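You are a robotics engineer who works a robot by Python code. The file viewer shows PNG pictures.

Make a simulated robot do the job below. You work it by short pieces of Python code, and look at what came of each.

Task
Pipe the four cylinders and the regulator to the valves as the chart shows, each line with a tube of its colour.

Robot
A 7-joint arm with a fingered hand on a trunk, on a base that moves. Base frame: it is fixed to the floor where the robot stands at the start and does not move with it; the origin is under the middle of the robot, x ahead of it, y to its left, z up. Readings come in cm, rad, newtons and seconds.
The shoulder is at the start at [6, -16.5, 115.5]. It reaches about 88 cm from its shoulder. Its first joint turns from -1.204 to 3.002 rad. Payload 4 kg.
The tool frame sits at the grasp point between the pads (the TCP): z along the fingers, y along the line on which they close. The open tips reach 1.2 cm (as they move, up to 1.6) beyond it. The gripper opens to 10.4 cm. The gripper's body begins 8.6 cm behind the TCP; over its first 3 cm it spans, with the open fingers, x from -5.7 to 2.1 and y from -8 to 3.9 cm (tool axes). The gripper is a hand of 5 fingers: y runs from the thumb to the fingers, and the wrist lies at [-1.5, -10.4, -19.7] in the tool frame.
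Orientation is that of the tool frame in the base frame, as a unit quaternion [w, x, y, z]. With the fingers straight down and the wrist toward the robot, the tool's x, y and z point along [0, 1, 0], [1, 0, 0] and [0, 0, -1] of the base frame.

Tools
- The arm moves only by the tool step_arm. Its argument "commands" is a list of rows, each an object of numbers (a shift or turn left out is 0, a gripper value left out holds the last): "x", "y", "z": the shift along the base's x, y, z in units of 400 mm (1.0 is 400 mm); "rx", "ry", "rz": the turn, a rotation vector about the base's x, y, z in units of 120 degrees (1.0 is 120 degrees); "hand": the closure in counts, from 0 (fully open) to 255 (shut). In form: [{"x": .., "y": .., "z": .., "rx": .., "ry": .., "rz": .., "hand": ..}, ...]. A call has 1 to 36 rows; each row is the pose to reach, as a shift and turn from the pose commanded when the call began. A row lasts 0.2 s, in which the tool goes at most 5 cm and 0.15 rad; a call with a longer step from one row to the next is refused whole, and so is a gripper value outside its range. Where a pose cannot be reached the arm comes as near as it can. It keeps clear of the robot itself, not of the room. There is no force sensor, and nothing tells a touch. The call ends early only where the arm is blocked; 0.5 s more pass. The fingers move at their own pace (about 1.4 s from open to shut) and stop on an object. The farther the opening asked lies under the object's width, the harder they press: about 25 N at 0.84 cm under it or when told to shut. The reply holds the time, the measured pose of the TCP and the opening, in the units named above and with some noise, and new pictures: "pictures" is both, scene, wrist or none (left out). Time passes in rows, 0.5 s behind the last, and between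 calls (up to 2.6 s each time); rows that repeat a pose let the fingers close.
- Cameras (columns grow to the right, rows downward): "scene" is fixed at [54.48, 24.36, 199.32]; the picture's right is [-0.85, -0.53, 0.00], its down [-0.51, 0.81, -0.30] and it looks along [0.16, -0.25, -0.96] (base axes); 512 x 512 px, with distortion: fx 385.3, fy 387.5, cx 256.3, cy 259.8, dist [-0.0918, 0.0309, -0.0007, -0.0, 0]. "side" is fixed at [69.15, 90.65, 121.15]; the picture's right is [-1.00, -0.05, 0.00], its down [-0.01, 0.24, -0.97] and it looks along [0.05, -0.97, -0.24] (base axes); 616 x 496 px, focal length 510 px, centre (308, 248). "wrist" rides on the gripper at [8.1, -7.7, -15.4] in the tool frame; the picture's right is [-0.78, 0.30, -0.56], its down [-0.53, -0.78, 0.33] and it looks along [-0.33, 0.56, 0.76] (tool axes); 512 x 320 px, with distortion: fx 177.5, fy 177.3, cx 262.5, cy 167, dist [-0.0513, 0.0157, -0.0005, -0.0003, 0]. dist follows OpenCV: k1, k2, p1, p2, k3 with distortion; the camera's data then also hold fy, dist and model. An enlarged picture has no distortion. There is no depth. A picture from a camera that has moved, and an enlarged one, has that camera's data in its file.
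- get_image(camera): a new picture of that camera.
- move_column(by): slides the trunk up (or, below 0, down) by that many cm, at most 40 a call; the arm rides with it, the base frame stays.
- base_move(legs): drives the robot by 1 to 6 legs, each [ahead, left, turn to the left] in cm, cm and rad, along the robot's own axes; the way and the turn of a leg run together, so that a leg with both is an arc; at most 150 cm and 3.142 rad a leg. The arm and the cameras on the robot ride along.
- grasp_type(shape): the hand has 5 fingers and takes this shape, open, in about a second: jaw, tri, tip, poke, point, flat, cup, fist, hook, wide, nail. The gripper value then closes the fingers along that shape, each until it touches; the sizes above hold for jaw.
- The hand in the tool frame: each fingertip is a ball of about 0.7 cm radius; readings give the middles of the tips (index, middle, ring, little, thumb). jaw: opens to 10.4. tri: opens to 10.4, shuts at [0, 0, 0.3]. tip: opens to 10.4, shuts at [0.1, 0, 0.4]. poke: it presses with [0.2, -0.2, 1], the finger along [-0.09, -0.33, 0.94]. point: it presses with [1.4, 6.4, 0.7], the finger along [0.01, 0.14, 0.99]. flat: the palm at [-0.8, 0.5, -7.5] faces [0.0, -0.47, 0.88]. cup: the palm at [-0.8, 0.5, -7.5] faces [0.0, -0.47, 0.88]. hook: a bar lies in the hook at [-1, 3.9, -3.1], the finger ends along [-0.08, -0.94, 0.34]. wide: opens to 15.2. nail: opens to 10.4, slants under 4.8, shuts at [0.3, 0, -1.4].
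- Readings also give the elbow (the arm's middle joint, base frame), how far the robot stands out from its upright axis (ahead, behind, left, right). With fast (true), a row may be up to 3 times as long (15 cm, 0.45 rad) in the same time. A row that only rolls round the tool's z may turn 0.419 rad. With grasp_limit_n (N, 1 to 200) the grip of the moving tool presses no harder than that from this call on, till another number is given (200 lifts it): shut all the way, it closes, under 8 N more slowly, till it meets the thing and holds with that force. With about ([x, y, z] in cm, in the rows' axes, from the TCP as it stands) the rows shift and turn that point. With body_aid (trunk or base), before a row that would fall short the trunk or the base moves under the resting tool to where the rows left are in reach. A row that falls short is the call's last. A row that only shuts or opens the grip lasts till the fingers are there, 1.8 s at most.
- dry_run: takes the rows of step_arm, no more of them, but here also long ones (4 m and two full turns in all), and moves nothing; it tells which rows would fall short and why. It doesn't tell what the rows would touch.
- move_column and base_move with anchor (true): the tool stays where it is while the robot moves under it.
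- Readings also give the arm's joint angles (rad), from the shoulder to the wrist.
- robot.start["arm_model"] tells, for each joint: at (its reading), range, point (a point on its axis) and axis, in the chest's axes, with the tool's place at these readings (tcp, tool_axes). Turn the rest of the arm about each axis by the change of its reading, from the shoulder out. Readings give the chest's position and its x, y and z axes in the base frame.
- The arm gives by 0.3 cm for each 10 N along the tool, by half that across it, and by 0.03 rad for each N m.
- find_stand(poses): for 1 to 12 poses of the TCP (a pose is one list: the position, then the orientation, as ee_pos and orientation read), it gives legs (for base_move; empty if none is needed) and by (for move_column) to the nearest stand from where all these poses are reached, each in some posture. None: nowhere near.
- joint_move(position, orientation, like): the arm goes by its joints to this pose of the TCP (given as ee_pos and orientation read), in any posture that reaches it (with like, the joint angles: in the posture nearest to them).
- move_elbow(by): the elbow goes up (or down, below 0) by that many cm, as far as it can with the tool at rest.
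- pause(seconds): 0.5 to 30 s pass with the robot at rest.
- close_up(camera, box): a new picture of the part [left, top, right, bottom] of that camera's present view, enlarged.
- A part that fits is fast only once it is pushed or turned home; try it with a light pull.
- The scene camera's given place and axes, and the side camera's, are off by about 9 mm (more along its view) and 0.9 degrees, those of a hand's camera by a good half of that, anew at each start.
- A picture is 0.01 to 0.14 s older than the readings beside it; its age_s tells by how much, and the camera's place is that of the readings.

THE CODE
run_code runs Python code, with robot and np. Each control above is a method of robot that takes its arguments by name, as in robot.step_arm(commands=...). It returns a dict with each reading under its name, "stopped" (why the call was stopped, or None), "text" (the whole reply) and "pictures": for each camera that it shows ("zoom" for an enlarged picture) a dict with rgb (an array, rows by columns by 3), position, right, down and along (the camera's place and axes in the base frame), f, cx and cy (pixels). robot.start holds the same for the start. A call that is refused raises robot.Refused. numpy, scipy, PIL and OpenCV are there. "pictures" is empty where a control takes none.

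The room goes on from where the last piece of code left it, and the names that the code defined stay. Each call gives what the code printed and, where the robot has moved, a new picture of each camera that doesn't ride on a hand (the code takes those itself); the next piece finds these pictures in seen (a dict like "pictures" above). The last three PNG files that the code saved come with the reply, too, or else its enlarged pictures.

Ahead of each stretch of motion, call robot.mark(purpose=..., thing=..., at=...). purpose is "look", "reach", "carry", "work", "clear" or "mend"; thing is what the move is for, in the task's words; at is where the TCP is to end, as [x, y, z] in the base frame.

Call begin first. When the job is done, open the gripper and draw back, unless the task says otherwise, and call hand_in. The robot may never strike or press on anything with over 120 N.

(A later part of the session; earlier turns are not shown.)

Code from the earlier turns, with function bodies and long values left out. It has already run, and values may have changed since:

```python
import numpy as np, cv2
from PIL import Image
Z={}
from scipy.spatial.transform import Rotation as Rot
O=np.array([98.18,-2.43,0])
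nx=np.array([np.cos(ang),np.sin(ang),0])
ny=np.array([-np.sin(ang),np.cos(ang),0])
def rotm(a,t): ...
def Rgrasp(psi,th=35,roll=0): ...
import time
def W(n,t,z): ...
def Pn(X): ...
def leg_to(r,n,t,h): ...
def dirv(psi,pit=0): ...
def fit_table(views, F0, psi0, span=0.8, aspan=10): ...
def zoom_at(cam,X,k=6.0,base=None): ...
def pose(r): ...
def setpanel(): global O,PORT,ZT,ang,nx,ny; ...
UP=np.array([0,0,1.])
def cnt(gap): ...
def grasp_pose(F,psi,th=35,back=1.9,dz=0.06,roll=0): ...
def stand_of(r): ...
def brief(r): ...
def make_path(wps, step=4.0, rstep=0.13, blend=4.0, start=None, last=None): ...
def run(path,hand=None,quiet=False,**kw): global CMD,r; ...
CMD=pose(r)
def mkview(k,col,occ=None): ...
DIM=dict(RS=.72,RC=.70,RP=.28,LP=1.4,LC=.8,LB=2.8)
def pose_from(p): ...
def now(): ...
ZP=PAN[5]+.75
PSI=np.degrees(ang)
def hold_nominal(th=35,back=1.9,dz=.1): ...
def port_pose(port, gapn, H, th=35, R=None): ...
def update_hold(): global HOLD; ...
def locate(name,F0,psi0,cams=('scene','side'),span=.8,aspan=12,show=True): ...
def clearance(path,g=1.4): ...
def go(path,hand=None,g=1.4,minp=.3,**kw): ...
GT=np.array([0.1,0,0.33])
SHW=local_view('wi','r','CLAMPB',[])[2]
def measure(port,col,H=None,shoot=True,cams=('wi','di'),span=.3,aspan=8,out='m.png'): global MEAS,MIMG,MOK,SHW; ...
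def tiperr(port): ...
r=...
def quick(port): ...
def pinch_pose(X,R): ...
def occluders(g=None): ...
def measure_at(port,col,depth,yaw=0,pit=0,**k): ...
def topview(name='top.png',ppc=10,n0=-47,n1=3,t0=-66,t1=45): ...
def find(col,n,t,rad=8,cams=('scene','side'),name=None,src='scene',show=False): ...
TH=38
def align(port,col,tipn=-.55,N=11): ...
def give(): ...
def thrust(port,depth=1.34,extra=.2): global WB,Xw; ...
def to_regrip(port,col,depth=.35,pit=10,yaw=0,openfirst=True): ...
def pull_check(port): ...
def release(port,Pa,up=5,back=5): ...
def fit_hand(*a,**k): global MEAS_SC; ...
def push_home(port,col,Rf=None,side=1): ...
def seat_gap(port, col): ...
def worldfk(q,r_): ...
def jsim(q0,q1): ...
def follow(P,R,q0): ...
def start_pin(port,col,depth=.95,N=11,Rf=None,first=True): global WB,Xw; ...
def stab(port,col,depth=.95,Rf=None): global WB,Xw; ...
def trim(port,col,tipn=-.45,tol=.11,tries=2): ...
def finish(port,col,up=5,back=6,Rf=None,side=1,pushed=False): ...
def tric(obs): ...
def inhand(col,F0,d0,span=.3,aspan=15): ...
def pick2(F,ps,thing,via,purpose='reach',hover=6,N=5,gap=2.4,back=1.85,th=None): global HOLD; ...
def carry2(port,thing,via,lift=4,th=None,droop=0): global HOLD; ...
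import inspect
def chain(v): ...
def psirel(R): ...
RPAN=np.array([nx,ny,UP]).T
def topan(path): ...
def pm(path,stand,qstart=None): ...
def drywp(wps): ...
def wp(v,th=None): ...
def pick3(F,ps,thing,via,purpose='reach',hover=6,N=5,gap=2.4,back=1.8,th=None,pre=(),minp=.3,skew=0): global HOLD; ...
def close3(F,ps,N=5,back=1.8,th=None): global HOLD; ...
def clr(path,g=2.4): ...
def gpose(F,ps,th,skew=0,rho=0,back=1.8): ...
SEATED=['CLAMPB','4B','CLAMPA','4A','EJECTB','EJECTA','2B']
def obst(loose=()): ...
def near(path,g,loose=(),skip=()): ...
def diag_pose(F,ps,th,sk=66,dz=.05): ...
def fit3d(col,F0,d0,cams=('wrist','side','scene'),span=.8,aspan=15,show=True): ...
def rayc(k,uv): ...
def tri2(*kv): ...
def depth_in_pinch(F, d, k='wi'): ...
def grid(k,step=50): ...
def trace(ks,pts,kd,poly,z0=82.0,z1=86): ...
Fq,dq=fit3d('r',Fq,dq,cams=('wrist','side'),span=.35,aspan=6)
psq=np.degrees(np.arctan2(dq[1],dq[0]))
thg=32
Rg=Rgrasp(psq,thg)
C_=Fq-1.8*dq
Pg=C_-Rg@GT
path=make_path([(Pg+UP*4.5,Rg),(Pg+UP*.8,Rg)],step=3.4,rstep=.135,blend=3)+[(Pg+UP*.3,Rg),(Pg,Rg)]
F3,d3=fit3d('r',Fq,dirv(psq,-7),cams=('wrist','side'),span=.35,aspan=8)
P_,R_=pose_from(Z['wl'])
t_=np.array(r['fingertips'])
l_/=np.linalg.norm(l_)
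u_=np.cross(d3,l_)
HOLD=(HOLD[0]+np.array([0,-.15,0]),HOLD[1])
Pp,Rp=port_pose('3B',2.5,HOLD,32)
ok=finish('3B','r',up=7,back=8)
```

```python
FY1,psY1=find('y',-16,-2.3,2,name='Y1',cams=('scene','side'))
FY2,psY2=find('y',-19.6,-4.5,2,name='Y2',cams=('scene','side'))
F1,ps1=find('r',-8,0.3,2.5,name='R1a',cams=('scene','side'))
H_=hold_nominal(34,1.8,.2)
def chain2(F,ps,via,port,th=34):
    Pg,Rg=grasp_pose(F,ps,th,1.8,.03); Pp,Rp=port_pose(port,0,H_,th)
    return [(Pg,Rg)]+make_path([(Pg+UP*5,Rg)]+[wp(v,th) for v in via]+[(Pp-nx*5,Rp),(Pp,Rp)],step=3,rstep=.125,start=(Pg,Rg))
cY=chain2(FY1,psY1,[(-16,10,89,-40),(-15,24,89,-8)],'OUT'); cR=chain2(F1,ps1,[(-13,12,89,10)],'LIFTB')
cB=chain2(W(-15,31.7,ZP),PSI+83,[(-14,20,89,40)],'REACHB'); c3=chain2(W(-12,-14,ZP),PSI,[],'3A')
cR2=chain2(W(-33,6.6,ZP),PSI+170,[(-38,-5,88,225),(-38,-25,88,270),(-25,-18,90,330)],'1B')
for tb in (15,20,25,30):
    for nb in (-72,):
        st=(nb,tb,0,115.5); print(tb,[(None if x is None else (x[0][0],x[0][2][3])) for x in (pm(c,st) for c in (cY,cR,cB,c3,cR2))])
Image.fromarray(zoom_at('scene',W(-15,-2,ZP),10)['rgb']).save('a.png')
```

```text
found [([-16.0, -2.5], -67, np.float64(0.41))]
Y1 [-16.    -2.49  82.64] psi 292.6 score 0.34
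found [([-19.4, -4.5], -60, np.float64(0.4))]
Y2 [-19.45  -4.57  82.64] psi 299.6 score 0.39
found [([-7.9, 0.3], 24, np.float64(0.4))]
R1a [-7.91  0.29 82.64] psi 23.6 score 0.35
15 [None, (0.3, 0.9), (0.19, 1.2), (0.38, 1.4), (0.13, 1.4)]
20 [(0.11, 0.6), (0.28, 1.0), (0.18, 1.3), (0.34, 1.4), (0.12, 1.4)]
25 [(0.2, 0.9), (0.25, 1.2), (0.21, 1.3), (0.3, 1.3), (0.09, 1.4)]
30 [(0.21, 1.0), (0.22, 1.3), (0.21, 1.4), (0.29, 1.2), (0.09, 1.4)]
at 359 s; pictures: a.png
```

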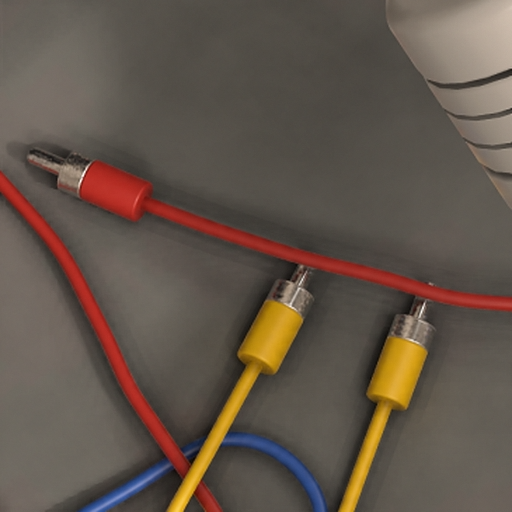

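```python
robot.mark(purpose='reach',thing='yellow plug for AIR OUT',at=(FY1-1.8*dirv(psY1)).round(1).tolist())
r=robot.base_move(legs=[leg_to(r,-72,27,0)]); CMD=pose(r); brief(r); print(stand_of(r))
COLOR='y'
Fw,psw,_=locate('Y1',FY1,psY1,('side',),.5,6,show=False)
print(Pn(CMD[0]),psirel(CMD[1]))
```

```text
t 360.5 TCP(n,t,z) [-10.46   4.97  94.77] gap 2.7 q [1.908, 0.646, -2.215, 1.843, -2.211, 1.543, -0.044] elb [-39.  -8. 124.] H 115.87 stopped None | err [0. 0. 0.] [0. 0. 0.]
(np.float64(-71.97827977384657), np.float64(27.005327159735053), np.float64(-0.0016974388959604654), np.float64(115.87))
Y1 [-15.9   -2.72  82.64] psi -66.8 score 0.41
[-10.455   4.971  94.77 ] -0.4120211054622871
at 360 s; pictures: scene, side, 1031_zoom.png
```

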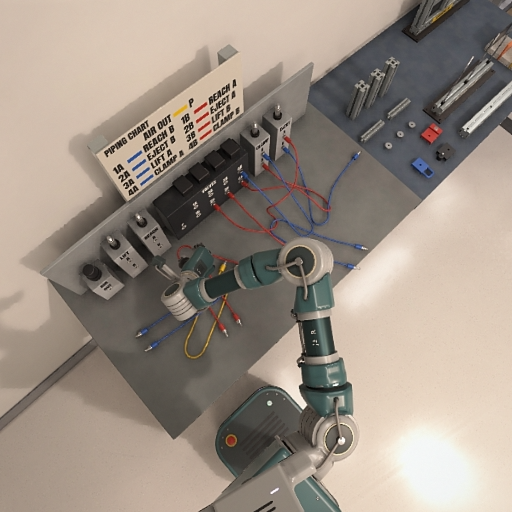

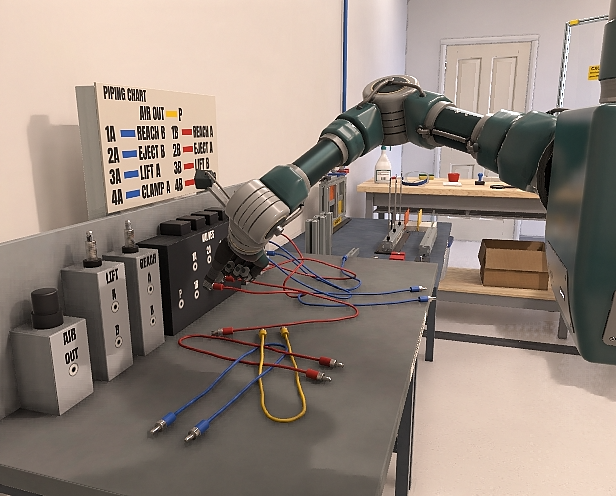

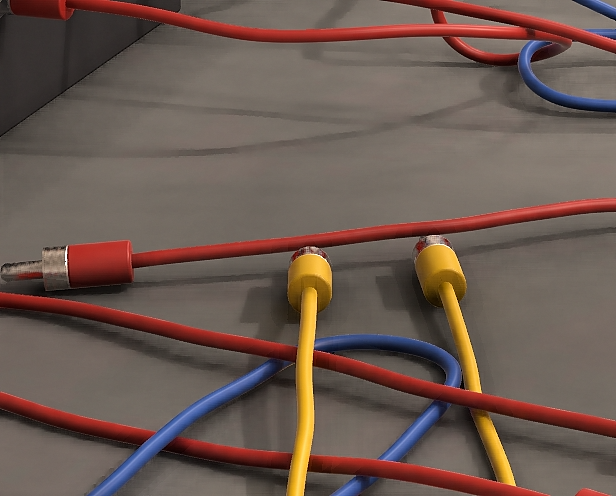

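```python
def pick4(F,ps,thing,via=(),purpose='reach',hover=5,gap=2.2,back=1.8,th=33,pre=(),loose=(),N=5,minp=.3):
    global HOLD,HTH
    Pg,Rg=grasp_pose(F,ps,th,back=back,dz=.05); HTH=th
    robot.mark(purpose=purpose,thing=thing,at=Pg.round(1).tolist())
    path=make_path(list(pre)+[wp(v,th) for v in via]+[(Pg+UP*hover,Rg),(Pg+UP*.8,Rg)],step=3.6,rstep=.135,blend=4)+[(Pg+UP*.3,Rg),(Pg,Rg)]
    near(path,gap,loose); go(path,cnt(gap),gap,minp=minp); time.sleep(.15)
    return close4(F,ps,back,th,N)
def close4(F,ps,back=1.8,th=33,N=5):
    global HOLD
    Z['wl']=zoom_at('wrist',F,5); v=mkview('wl',COLOR,occluders()); F3,ps3,s_=fit_table([v],F,ps,.5,8); d=dirv(ps); l=np.cross(UP,d)
    C=CMD[0]+CMD[1]@GT; al,la=(F3-C)@d-back,(F3-back*dirv(ps3)-C)@l
    print('at grip: along %.2f left %.2f yaw %.1f score %.2f'%(al,la,ps3-ps,s_))
    Image.fromarray(v.draw(F3,dirv(ps3),1.2)).save('l.png')
    if s_<.22 or np.hypot(al,la)>.6 or abs(ps3-ps)>12: raise RuntimeError('plug moved')
    sh=al*.7 if abs(al)>.15 else 0
    run([(CMD[0]+d*sh,CMD[1])],255,grasp_limit_n=N,quiet=True); print('closed',r['fingertips'][0],r['fingertips'][4])
    HOLD=hold_nominal(th,back+(al-sh)*.6-.05,.17); HOLD=(HOLD[0]+np.array([0,-.15,0]),HOLD[1])
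def carry4(port,thing,via,first=None,droop=2,gapn=2.5,step=3.0):
    global HOLD
    if droop: Qd=rotm([0,1,0],np.radians(droop)); HOLD=(GT+Qd@(HOLD[0]-GT),Qd@HOLD[1])
    Pp,Rp=port_pose(port,gapn,HOLD,HTH-droop)
    robot.mark(purpose='carry',thing=thing,at=(Pp+nx*gapn).round(1).tolist())
    wps=(first or [(CMD[0]+UP*4,CMD[1])])+[wp(v,HTH) for v in via]+[(Pp-nx*2.8,Rp),(Pp-nx*.4,Rp)]
    path=make_path(wps,step=step,rstep=.125,blend=3.5)+[(Pp,Rp)]; near(path,1.3)
    go(path); time.sleep(.25); t=r['fingertips']; print('tips',t[0],t[4])
    if t[0][1]-t[4][1]<1.9: raise RuntimeError('lost')
def seat(port,col,N=9):
    measure(port,col,span=.45,aspan=14)
    if not MOK: return False
    return start_pin(port,col,first=False,N=N)
COLOR='y'; F,ps=(FY1+Fw)/2,psY1-360
pick4(F,ps,'yellow plug for AIR OUT',pre=[(W(-14,2,91),Rgrasp(PSI-35,34))],hover=4,loose=[('Y2',(FY2,psY2)),('R1a',(F1,ps1))])
d_=dirv(ps); P0,R0_=CMD
carry4('OUT','yellow plug to AIR OUT',via=[(-10.5,5,89,-45),(-8,16,89,-17)],first=[(P0-d_*1.3+UP*.5,R0_),(P0-d_*1.2+UP*4,R0_)])
ok=seat('OUT','y'); print(ok)
```

```text
near: {'Y2': (0.2, 1, 13)}
clear: panel [5.4, 17.0, 10.0] bench [1.0, 1.0, 13.0]
t 363.7 TCP(n,t,z) [-16.57  -0.57  83.28] gap 2.34 q [1.522, 0.447, -2.053, 1.173, -1.656, 1.894, 0.524] elb [-35.  -2. 114.] H 115.94 stopped None | err [0.2  0.08 0.37] [ 0.07  0.17 -0.15]
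at grip: along 0.06 left -0.22 yaw 3.1 score 0.38
closed [0.07, 1.27, 0.42] [0.05, -1.32, 0.31]
near: {}
clear: panel [3.3, 18.0, 16.0] bench [1.6, 1.0, 0.0]
t 368.8 TCP(n,t,z) [-4.55 29.15 87.94] gap 1.3 q [1.588, -0.045, -2.007, 1.073, -2.051, 1.63, -0.194] elb [-32.  14. 115.] H 115.75 stopped None | err [ 0.08  0.33 -0.01] [-0.27 -0.09  0.09]
tips [0.07, 1.27, 0.42] [0.05, -1.32, 0.31]
OUT tip [-1.08  0.31  0.17] yaw 2.2 pitch -0.1 | pinch back 1.65 up -0.15 | match [0.83, 0.89] [-0.03 -0.05  0.02] fit [0.354 0.354 0.354]
OUT tip [-0.43 -0.19  0.01] yaw -1.5 pitch 1.1 | pinch back 1.66 up 0.05 | match [0.74, 0.9] [ 0.02  0.03 -0.01] fit [0.354 0.354 0.354]
OUT tip [-0.43 -0.05  0.14] yaw -1.0 pitch 1.7 | pinch back 1.66 up -0.07 | match [0.76, 0.9] [-0.1   0.08 -0.05] fit [0.351 0.351 0.351]
OUT tip [-0.46  0.01  0.04] yaw -1.1 pitch 1.6 | pinch back 1.68 up 0.04 | match [0.75, 0.9] [-0.08 -0.02  0.  ] fit [0.347 0.347 0.346]
OUT tip [0.41 0.12 0.2 ] yaw 4.4 pitch 7.0 | pinch back 1.69 up -0.24 | match [0.74, 0.38] [ 0.01  0.14 -0.08] fit [0.305 0.303 0.302]
True
at 373 s; pictures: scene, side, l.png, m.png, a.png
```

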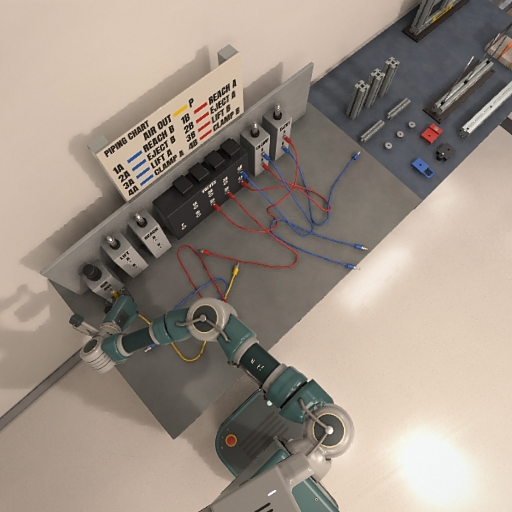

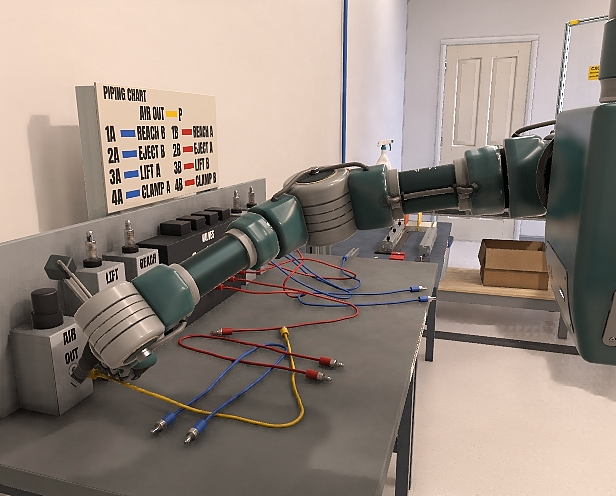

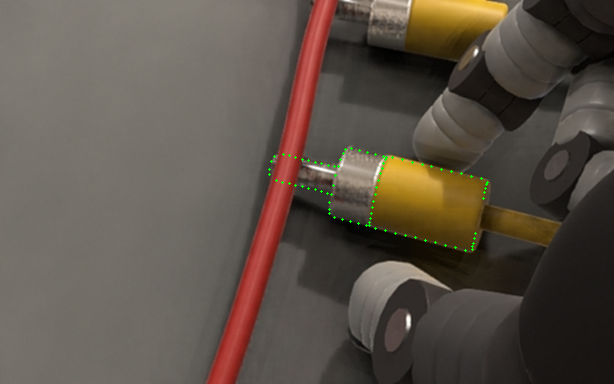

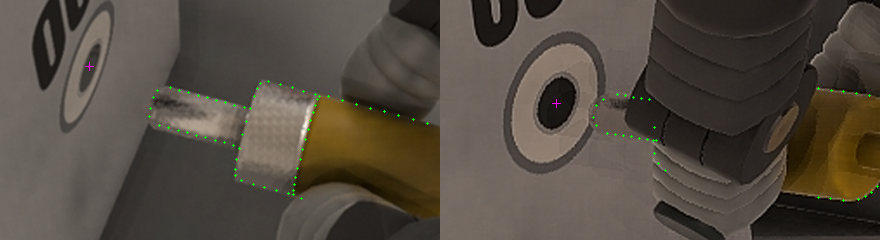

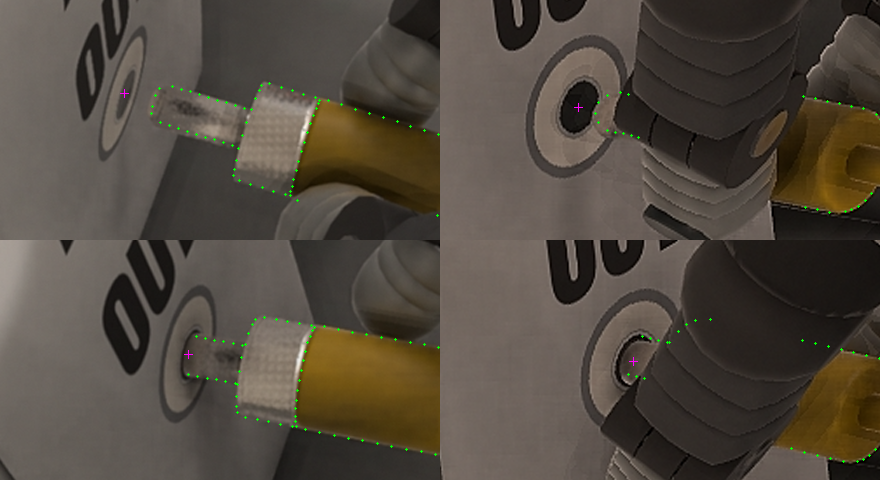

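```python
im=push_home('OUT','y'); seat_gap('OUT','y')
F_,d_=measure_at('OUT','y',1.3,cams=('wi',),out=None)
Image.fromarray(im).save('a.png')
```

```text
lead [ 0.78 -0.2   0.18] [0.04, 1.15, 0.38] [-0.62, -1.03, 0.26] err [-0.49  0.06  0.12]
OUT stand-off 1.09 (edge 0.01)
OUT tip [ 0.9   0.01 -0.01] yaw 3.5 pitch -0.2 | pinch back 1.69 up 0.18 | match [0.75] [-0.01  0.03 -0.02] fit [0.033 0.033 0.033]
at 376 s; pictures: scene, side, a.png
```

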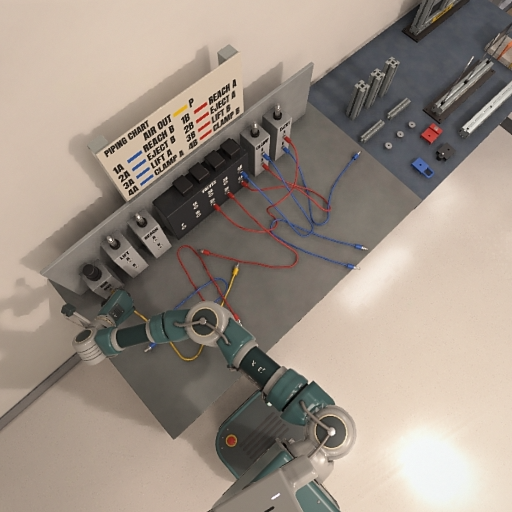

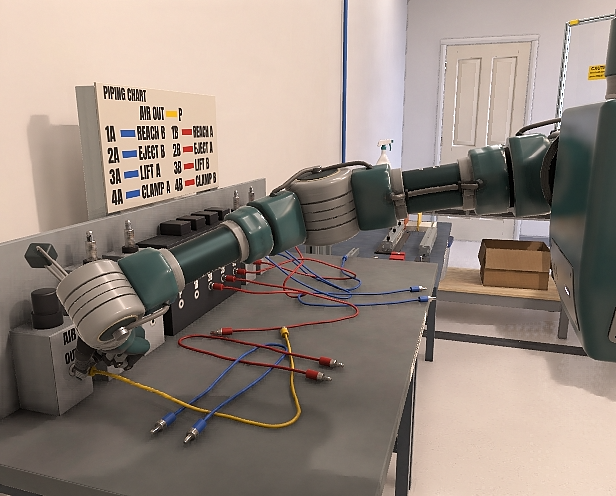

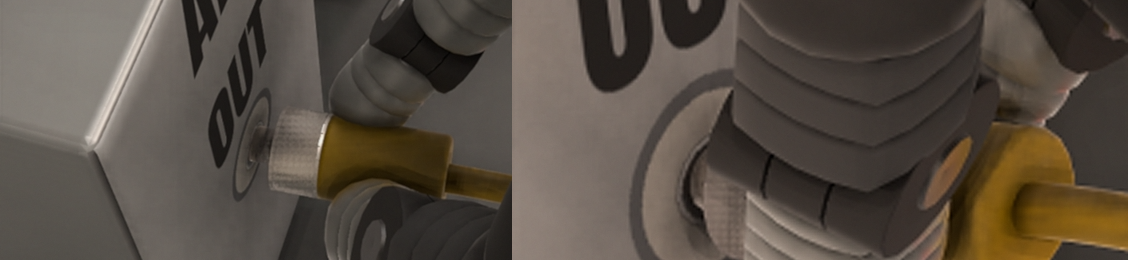

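```python
d0=dirv(PSI,0); F0=PORT['OUT']-d0*(DIM['LP']-.8)
F_,d_=measure('OUT','y',(CMD[1].T@(F0-CMD[0]),CMD[1].T@d0),span=.3,aspan=6)
P_,R_=pose_from(Z['wi']); t_=np.array(r['fingertips'])
print('hand',(Pn(P_+SHW)-Pn(PORT['OUT'])).round(2),'cmd',(Pn(CMD[0])-Pn(PORT['OUT'])).round(2),'rot err',np.degrees(RPAN.T@Rot.from_matrix(R_@CMD[1].T).as_rotvec()).round(1))
for i in (0,4): print('tip',i,(Pn(P_+SHW+R_@t_[i])-Pn(PORT['OUT'])).round(2))
print(r['joint angles'],Pn(O+give()))
```

```text
OUT tip [0.88 0.04 0.06] yaw 3.1 pitch -0.8 | pinch back 1.67 up 0.08 | match [0.73, 0.31] [-0.01  0.02 -0.01] fit [0.157 0.157 0.157]
hand [-2.08 -0.16  0.61] cmd [-1.57 -0.23  0.5 ] rot err [-0.2  0.3 -0.5]
tip 0 [-1.83 -1.31  0.34]
tip 4 [-2.4   0.87  0.02]
[1.408, -0.03, -1.752, 0.983, -2.431, 1.691, -0.253] [ 0.367 -0.3    0.228]
at 376 s; pictures: m.png
```

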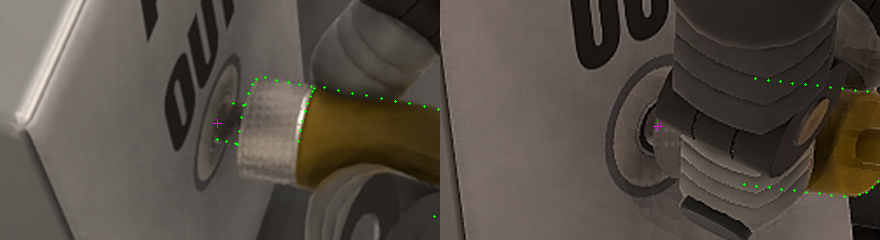

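```python
P0,R0_=CMD; c_=ny*.36-UP*.08
run([(P0+c_,R0_),(P0+c_+nx*.25,R0_),(P0+c_+nx*.5,R0_)],quiet=True); print(r['fingertips'][0],r['fingertips'][4],(Pn(now()[0])-Pn(CMD[0])).round(2))
im=quick('OUT'); Image.fromarray(im).save('a.png')
d0=dirv(PSI,0); F0=PORT['OUT']-d0*(DIM['LP']-1.2)
F_,d_=measure('OUT','y',(CMD[1].T@(F0-CMD[0]),CMD[1].T@d0),span=.3,aspan=5)
```

```text
[0.04, 1.15, 0.38] [-0.65, -1.01, 0.06] [-0.34 -0.16  0.13]
OUT tip [ 1.29  0.26 -0.1 ] yaw 5.1 pitch -2.2 | pinch back 1.49 up 0.18 | match [0.47, 0.26] [0. 0. 0.] fit [0.106 0.101 0.101]
at 377 s; pictures: scene, side, a.png, m.png
```

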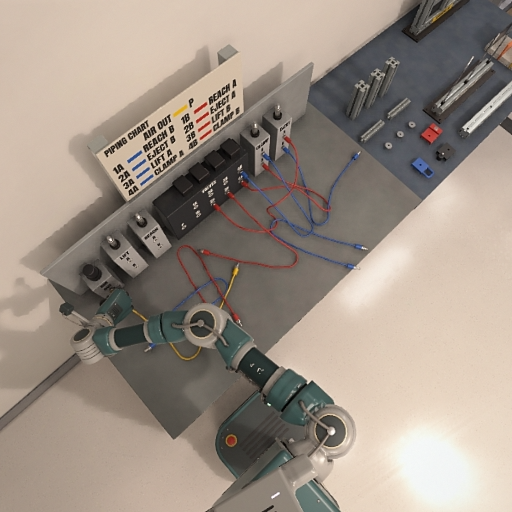

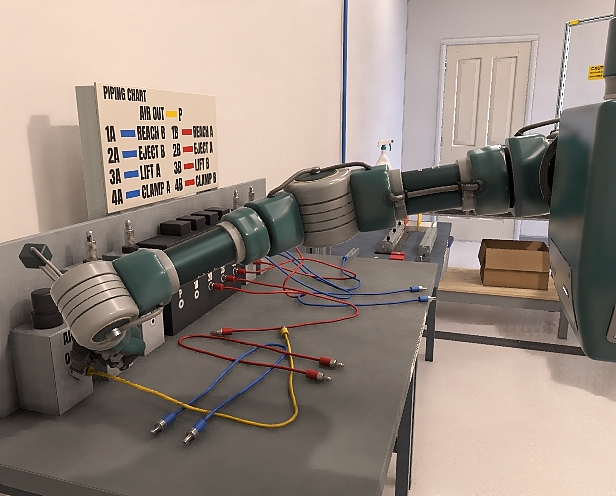

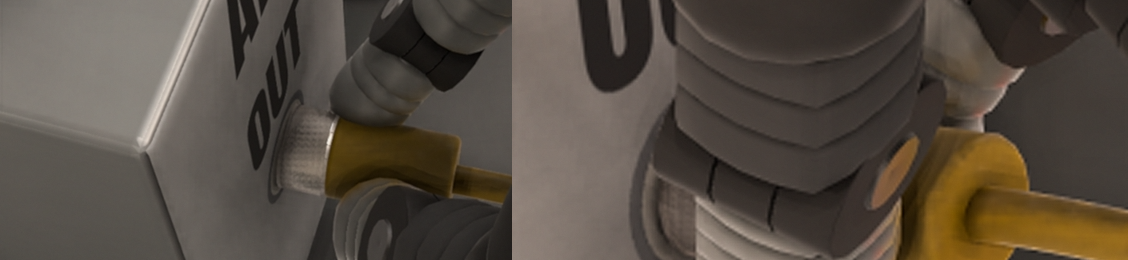

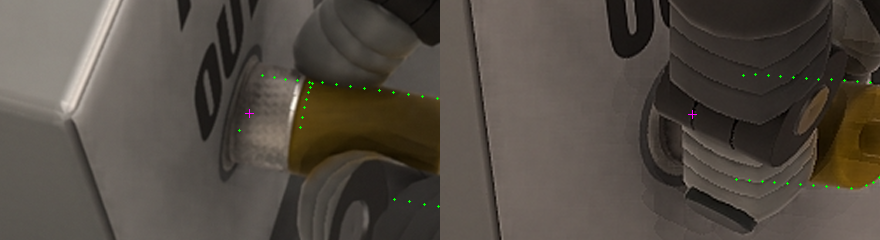

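```python
Pa=(now()[0]+pose(r)[0])/2; R_=CMD[1]
run([(Pa-nx*.15,R_),(Pa-nx*.6,R_)],quiet=True); print('pull lag',(Pn(now()[0])-Pn(CMD[0])).round(2),r['fingertips'][0],r['fingertips'][4]); im1=quick('OUT')
Pa=Pa-nx*.3
robot.mark(purpose='clear',thing='plug in AIR OUT',at=W(-11,22,95).round(1).tolist())
path=[(Pa,R_)]*2+make_path([(Pa-nx*2.5+UP*4,R_),(W(-12,20,95),R_)],step=3,blend=2,start=(Pa,R_)); run(path,cnt(2.2),quiet=True)
im2=zoom_at('side',PORT['OUT']-nx*1.3,12)['rgb'][118:378]; g,s=seat_gap('OUT','y')
Image.fromarray(np.hstack([im1,im2])).save('a.png'); SEATED.append('OUT'); topview()
```

```text
pull lag [ 0.48  0.02 -0.01] [0.12, 1.14, 0.51] [-0.48, -0.99, 0.17]
OUT stand-off 0.05 (edge 0.77)
at 381 s; pictures: scene, side, a.png, top.png
```

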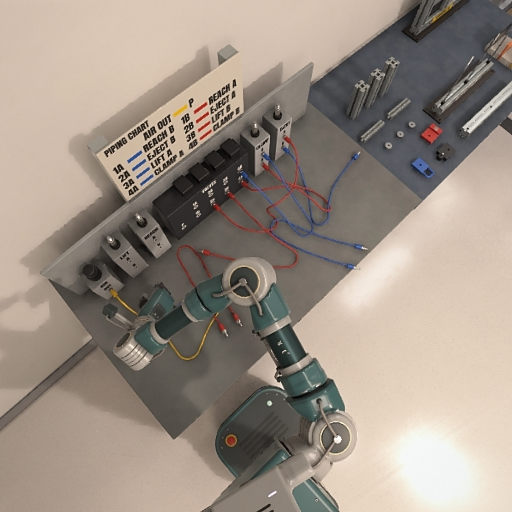

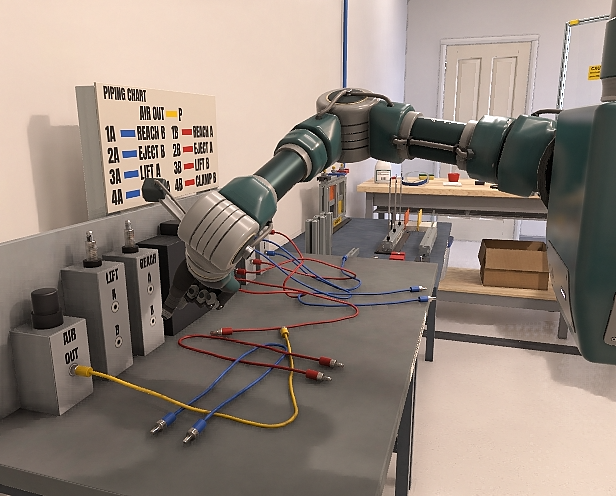

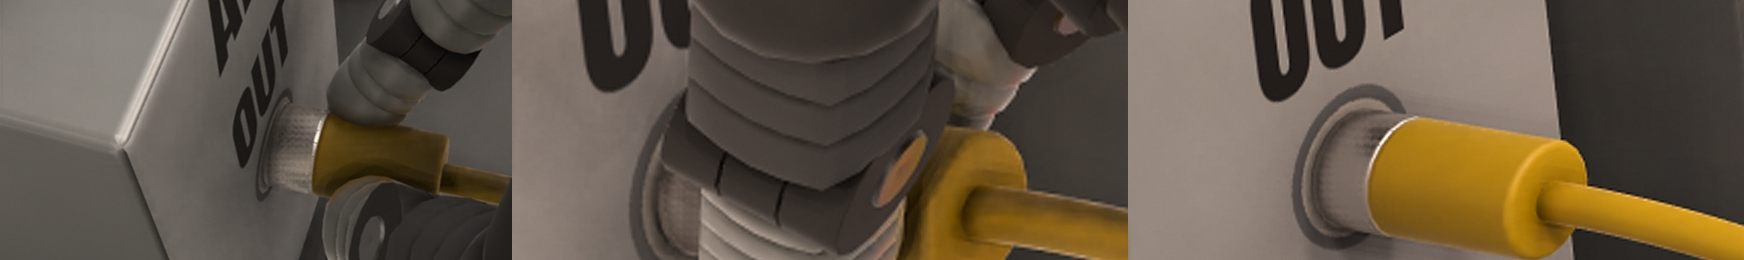

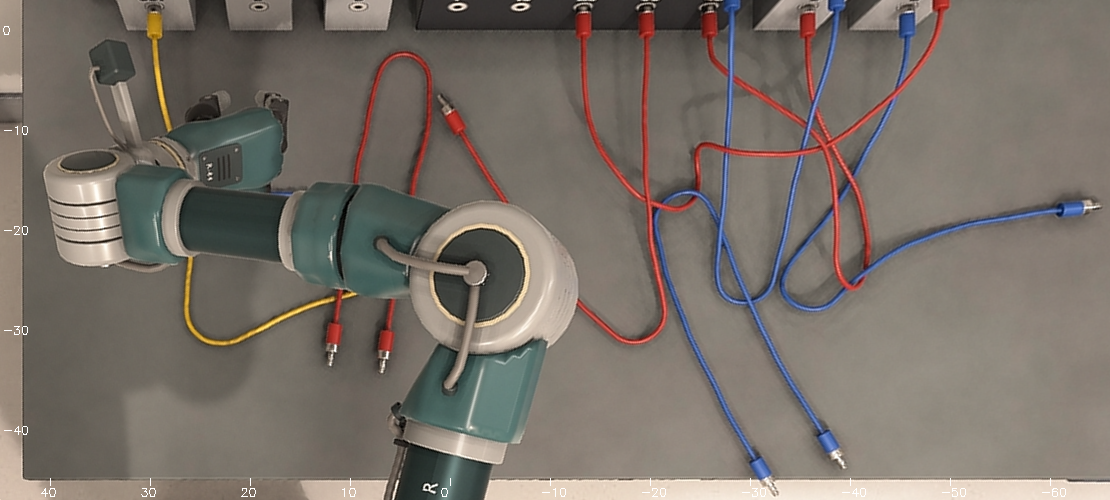

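```python
def push_home(port,col,Rf=None,side=1):
    F,d=MEAS; Rf=Rgrasp(PSI,TH) if Rf is None else Rf
    Q=Rot.align_vectors([nx],[d])[0].as_matrix(); Pm,Rm=pose_from(Z['wi']); off=(Pm+SHW-CMD[0])*.5
    T=pinch_pose(F-2.05*d+UP*.04,Q.T@Rf); T=(T[0]-off,T[1])
    robot.mark(purpose='work',thing='push the plug home in '+port,at=(PORT[port]-nx*2.1).round(1).tolist())
    pre=make_path([T],step=.8,rstep=.12)
    tip=F+DIM['LP']*d; dep=tiperr(port)[0]; A=PORT[port]+nx*dep+Q@(T[0]-tip); g=give(); rem=DIM['LP']-dep
    g=nx*((g@nx)*1.5+.25)+ny*max((g@ny)*1.4+.2,.17)+UP*g[2]*.75
    path=pre+[T,T,(A+g*.15,Rf),(A+g*.6+nx*.05,Rf),(A+g+nx*rem*.3,Rf),(A+g+nx*rem*.7,Rf),(A+g+nx*(rem+.15),Rf)]
    run(path,[None]*(len(pre)+1)+[255]*6,grasp_limit_n=25,quiet=True); print('lead',Pn(O+g).round(2),r['fingertips'][0],r['fingertips'][4],'err',(Pn(now()[0])-Pn(CMD[0])).round(2))
    return quick(port)
COLOR='r'
F1,ps1=find('r',-7.9,0.3,2.5,name='R1a',cams=('scene','side'))
pick4(F1,ps1,'free plug of the red 3B tube',pre=[(W(-12,7,92),Rgrasp(PSI+15,34))],hover=4.5,gap=2.1)
carry4('LIFTB','red plug to LIFT B',via=[(-11,8,88.5,17)],first=[(CMD[0]+UP*4,CMD[1])],droop=3)
ok=seat('LIFTB','r'); print(ok)
```

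```text
found [([-7.8, 0.4], 30, np.float64(0.42))]
R1a [-7.88  0.55 82.64] psi 34.5 score 0.35
near: {}
clear: panel [7.3, 1.0, 8.0] bench [1.0, 1.0, 11.0]
t 383.3 TCP(n,t,z) [-9.3  -0.39 83.25] gap 2.19 q [1.642, 0.979, -2.185, 1.765, -2.677, 0.908, -0.552] elb [-46. -16. 116.] H 115.73 stopped None | err [0.32 0.14 0.34] [-0.05 -0.13 -0.07]
at grip: along -0.03 left 0.14 yaw -3.7 score 0.40
closed [0.04, 1.19, 0.4] [0.06, -1.4, 0.32]
near: {}
clear: panel [3.0, 18.0, 11.0] bench [2.2, 1.0, 0.0]
t 386.9 TCP(n,t,z) [-4.23 18.95 88.13] gap 0.39 q [1.55, 0.251, -1.909, 1.3, -2.211, 1.641, -0.253] elb [-33.   5. 115.] H 116.33 stopped None | err [0.28 0.07 0.18] [-0.12 -0.02  0.4 ]
tips [0.09, 1.06, 0.48] [0.1, -1.36, 0.29]
LIFTB tip [-1.22  0.23 -0.09] yaw 1.3 pitch -1.0 | pinch back 1.38 up 0.26 | match [0.83, 0.91] [-0.13 -0.03 -0.  ] fit [0.301 0.301 0.301]
LIFTB tip [-0.61 -0.04 -0.14] yaw -1.5 pitch 1.0 | pinch back 1.38 up 0.26 | match [0.76, 0.91] [-0.02 -0.09  0.04] fit [0.295 0.295 0.295]
False
at 388 s; pictures: scene, side, l.png, m.png, a.png
```

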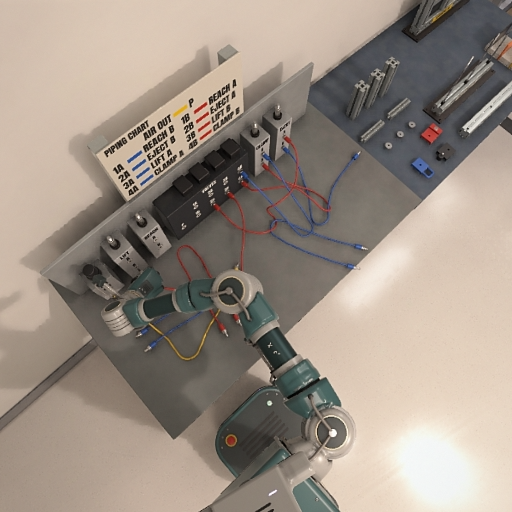

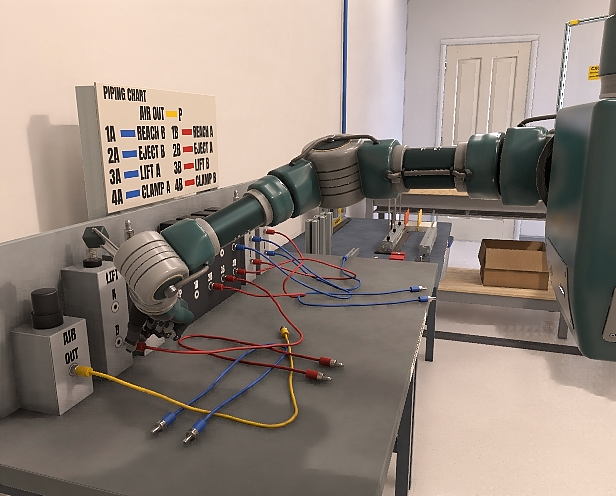

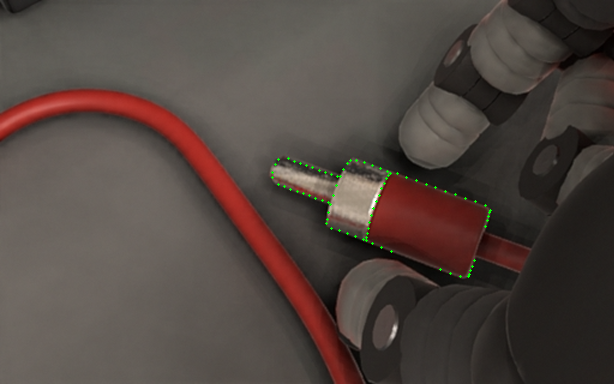

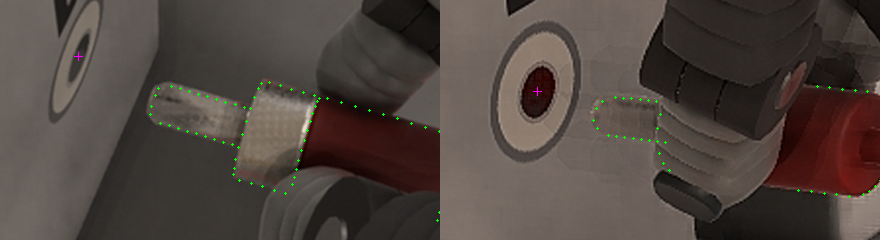

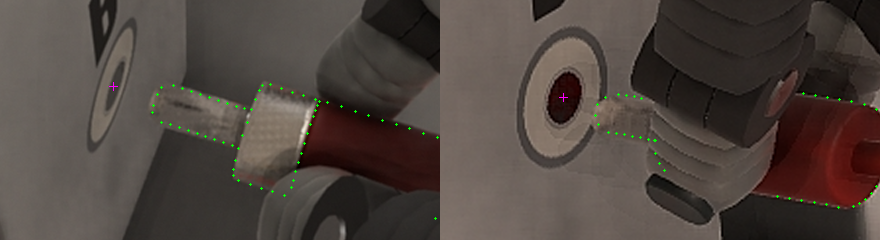

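```python
src=inspect.getsource(measure).replace('sc_[0]>.3','sc_[0]>.22'); exec(src)
measure('LIFTB','r',span=.25,aspan=6,out=None); update_hold(); ims=[MIMG]; ok=False
if MOK: ok,i2=trim('LIFTB','r'); ims+=i2
if ok: ok=stab('LIFTB','r'); ims.append(MIMG)
Image.fromarray(np.vstack(ims[-2:])).save('a.png'); print(ok)
```

```text
LIFTB tip [-0.61 -0.03 -0.16] yaw -1.2 pitch 0.9 | pinch back 1.39 up 0.27 | match [0.76, 0.91] [-0.02 -0.09  0.04] fit [0.289 0.289 0.289]
LIFTB tip [-0.46  0.09 -0.01] yaw 0.9 pitch 3.0 | pinch back 1.40 up 0.20 | match [0.73, 0.91] [-0.06  0.08 -0.05] fit [0.279 0.277 0.276]
LIFTB tip [-0.39  0.09 -0.01] yaw -0.7 pitch -1.0 | pinch back 1.41 up 0.15 | match [0.62, 0.93] [-0.01 -0.05  0.02] fit [0.296 0.296 0.296]
LIFTB tip [0.68 0.08 0.05] yaw 3.3 pitch 2.1 | pinch back 2.00 up -0.26 | match [0.7, 0.48] [-0.1  -0.03 -0.01] fit [0.291 0.291 0.291]
True
at 392 s; pictures: scene, side, a.png
```

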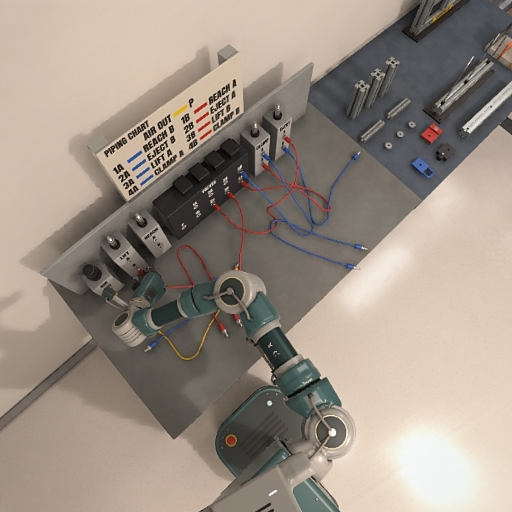

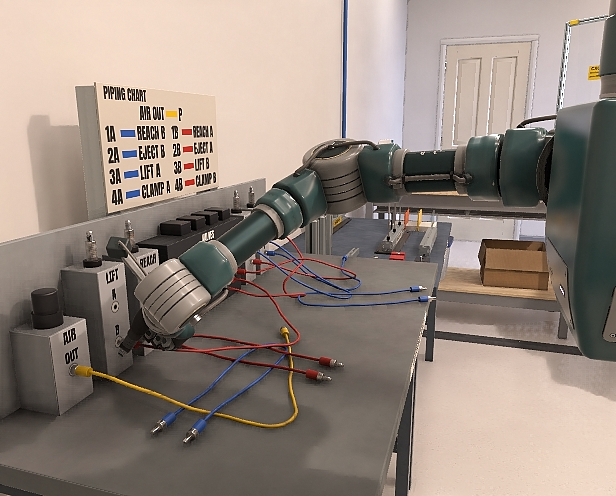

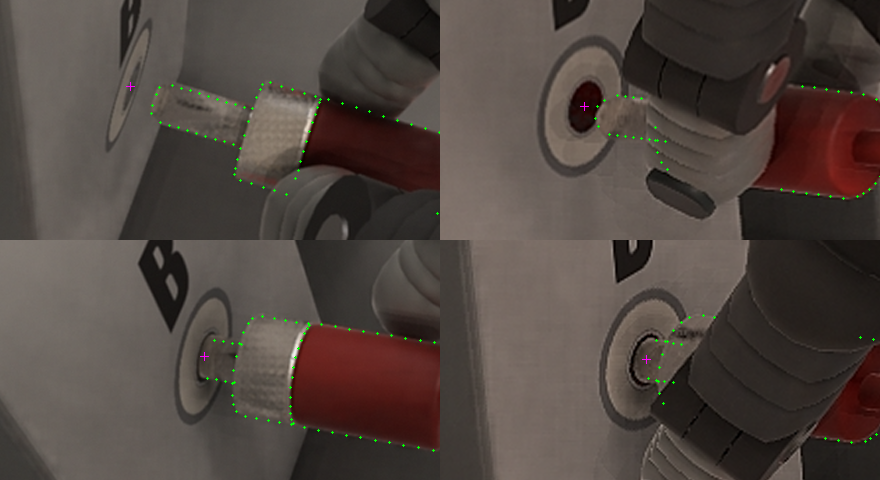

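```python
im=push_home('LIFTB','r'); seat_gap('LIFTB','r'); Image.fromarray(im).save('a.png')
```

```text
lead [0.69 0.17 0.21] [0.11, 1.25, 0.37] [-0.16, -1.01, 0.16] err [-0.26 -0.15 -0.07]
LIFTB stand-off 0.19 (edge 0.01)
at 395 s; pictures: scene, side, a.png
```

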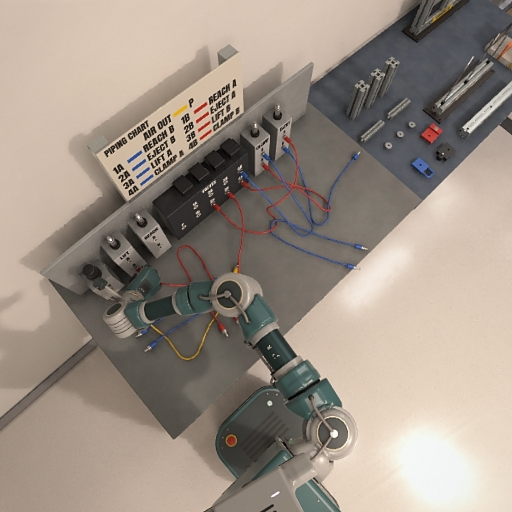

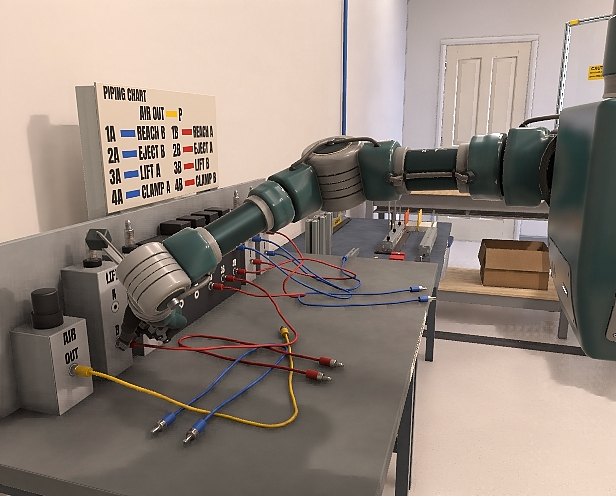

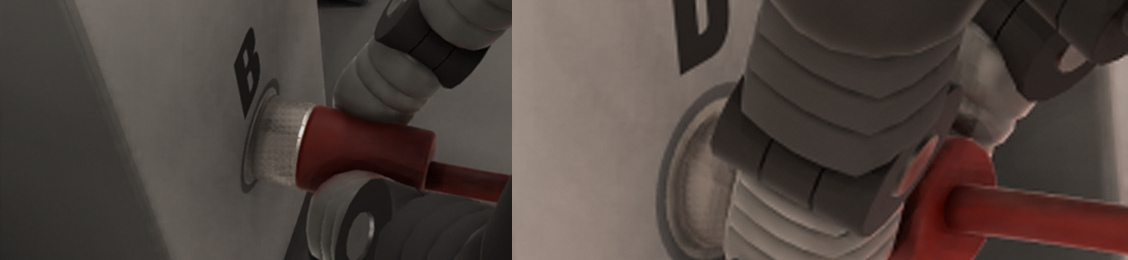

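```python
def pull_release(port,col,to,R_to=None,gap=2.2):
    im1,Pa=pull_check(port); R_=CMD[1]
    robot.mark(purpose='clear',thing='plug in '+port,at=to.round(1).tolist())
    path=[(Pa,R_)]*2+make_path([(Pa-nx*2.5+UP*4,R_),(to,R_ if R_to is None else R_to)],step=3.2,blend=2.5,start=(Pa,R_)); clearance(path,gap); run(path,cnt(gap),quiet=True)
    im2=zoom_at('side',PORT[port]-nx*1.3,14)['rgb'][118:378]; g,s=seat_gap(port,col)
    Image.fromarray(np.hstack([im1[:,:512],im2])).save('a.png')
    if g<.1 and port not in SEATED: SEATED.append(port)
pull_release('LIFTB','r',W(-18,2,97),Rgrasp(PSI-25,36)); topview()
Image.fromarray(zoom_at('side',W(-18,5,83),2.6)['rgb']).save('b.png')
```

```text
pull lag [ 0.19  0.09 -0.07]
clear: panel [1.0, 0.0, 0.0] bench [5.9, 10.0, 0.0]
LIFTB stand-off 0.03 (edge 0.66)
at 399 s; pictures: scene, side, a.png, top.png, b.png
```

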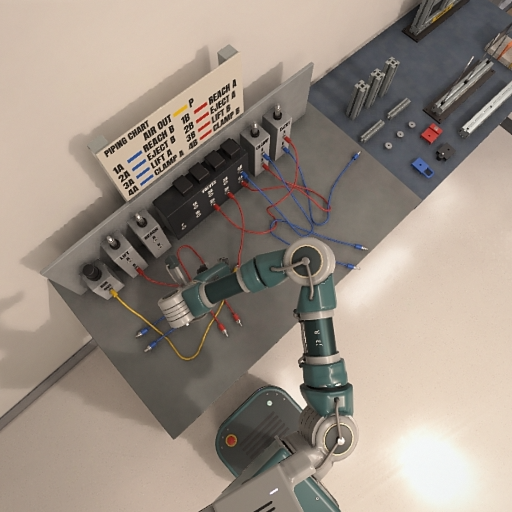

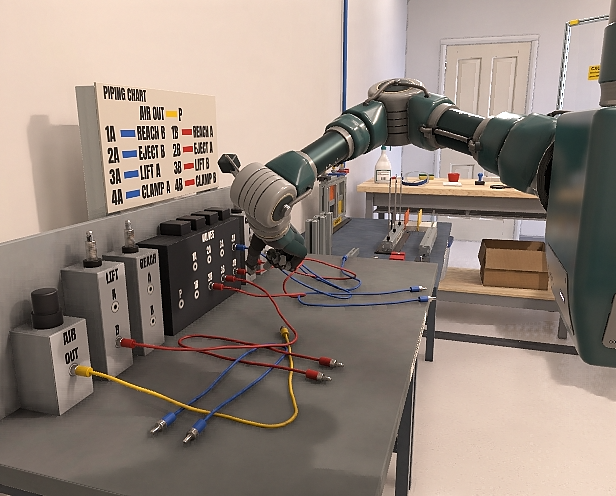

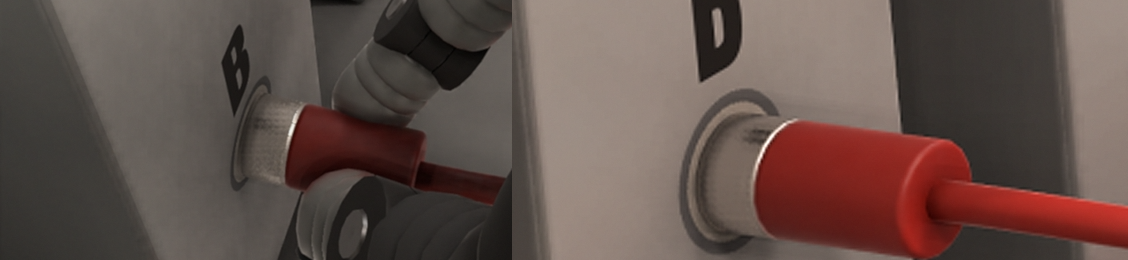

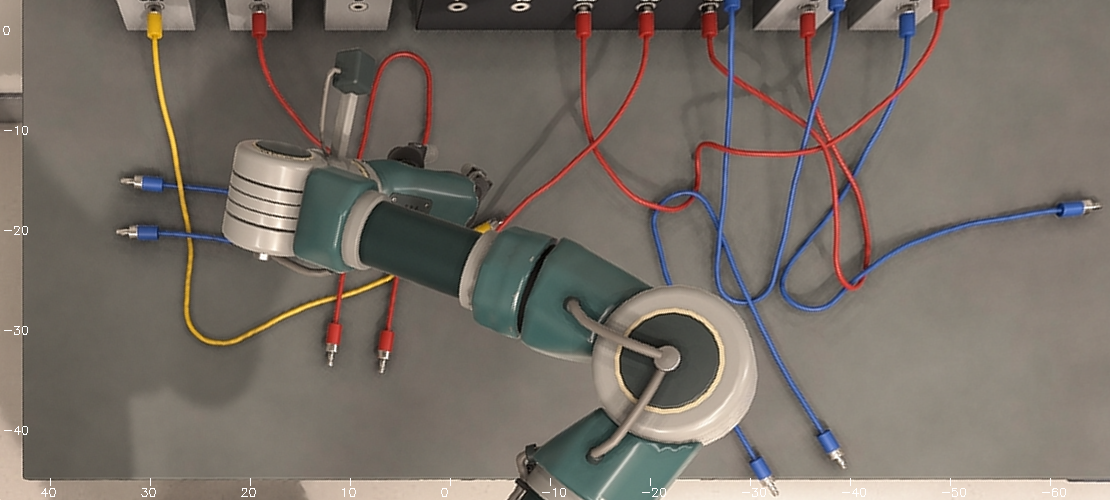

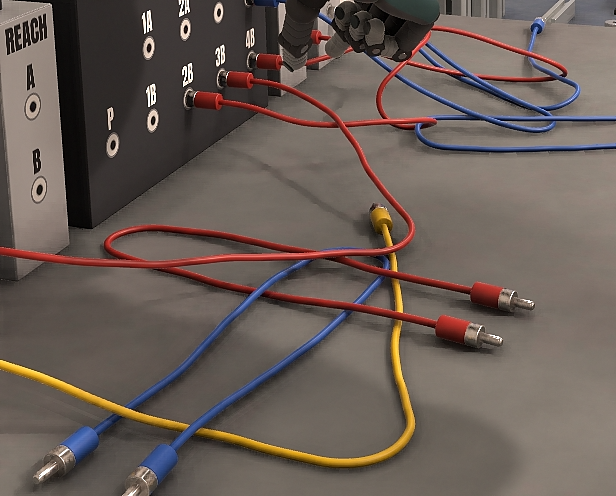

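```python
Z['w1']=robot.get_image(camera='wrist')['pictures']['wrist']; Image.fromarray(Z['w1']['rgb']).resize((1024,640),Image.LANCZOS).save('a.png')
Z['d1']=zoom_at('side',W(-20,3,ZP),6); grid('d1').save('b.png')
```

```text
at 399 s; pictures: a.png, b.png
```

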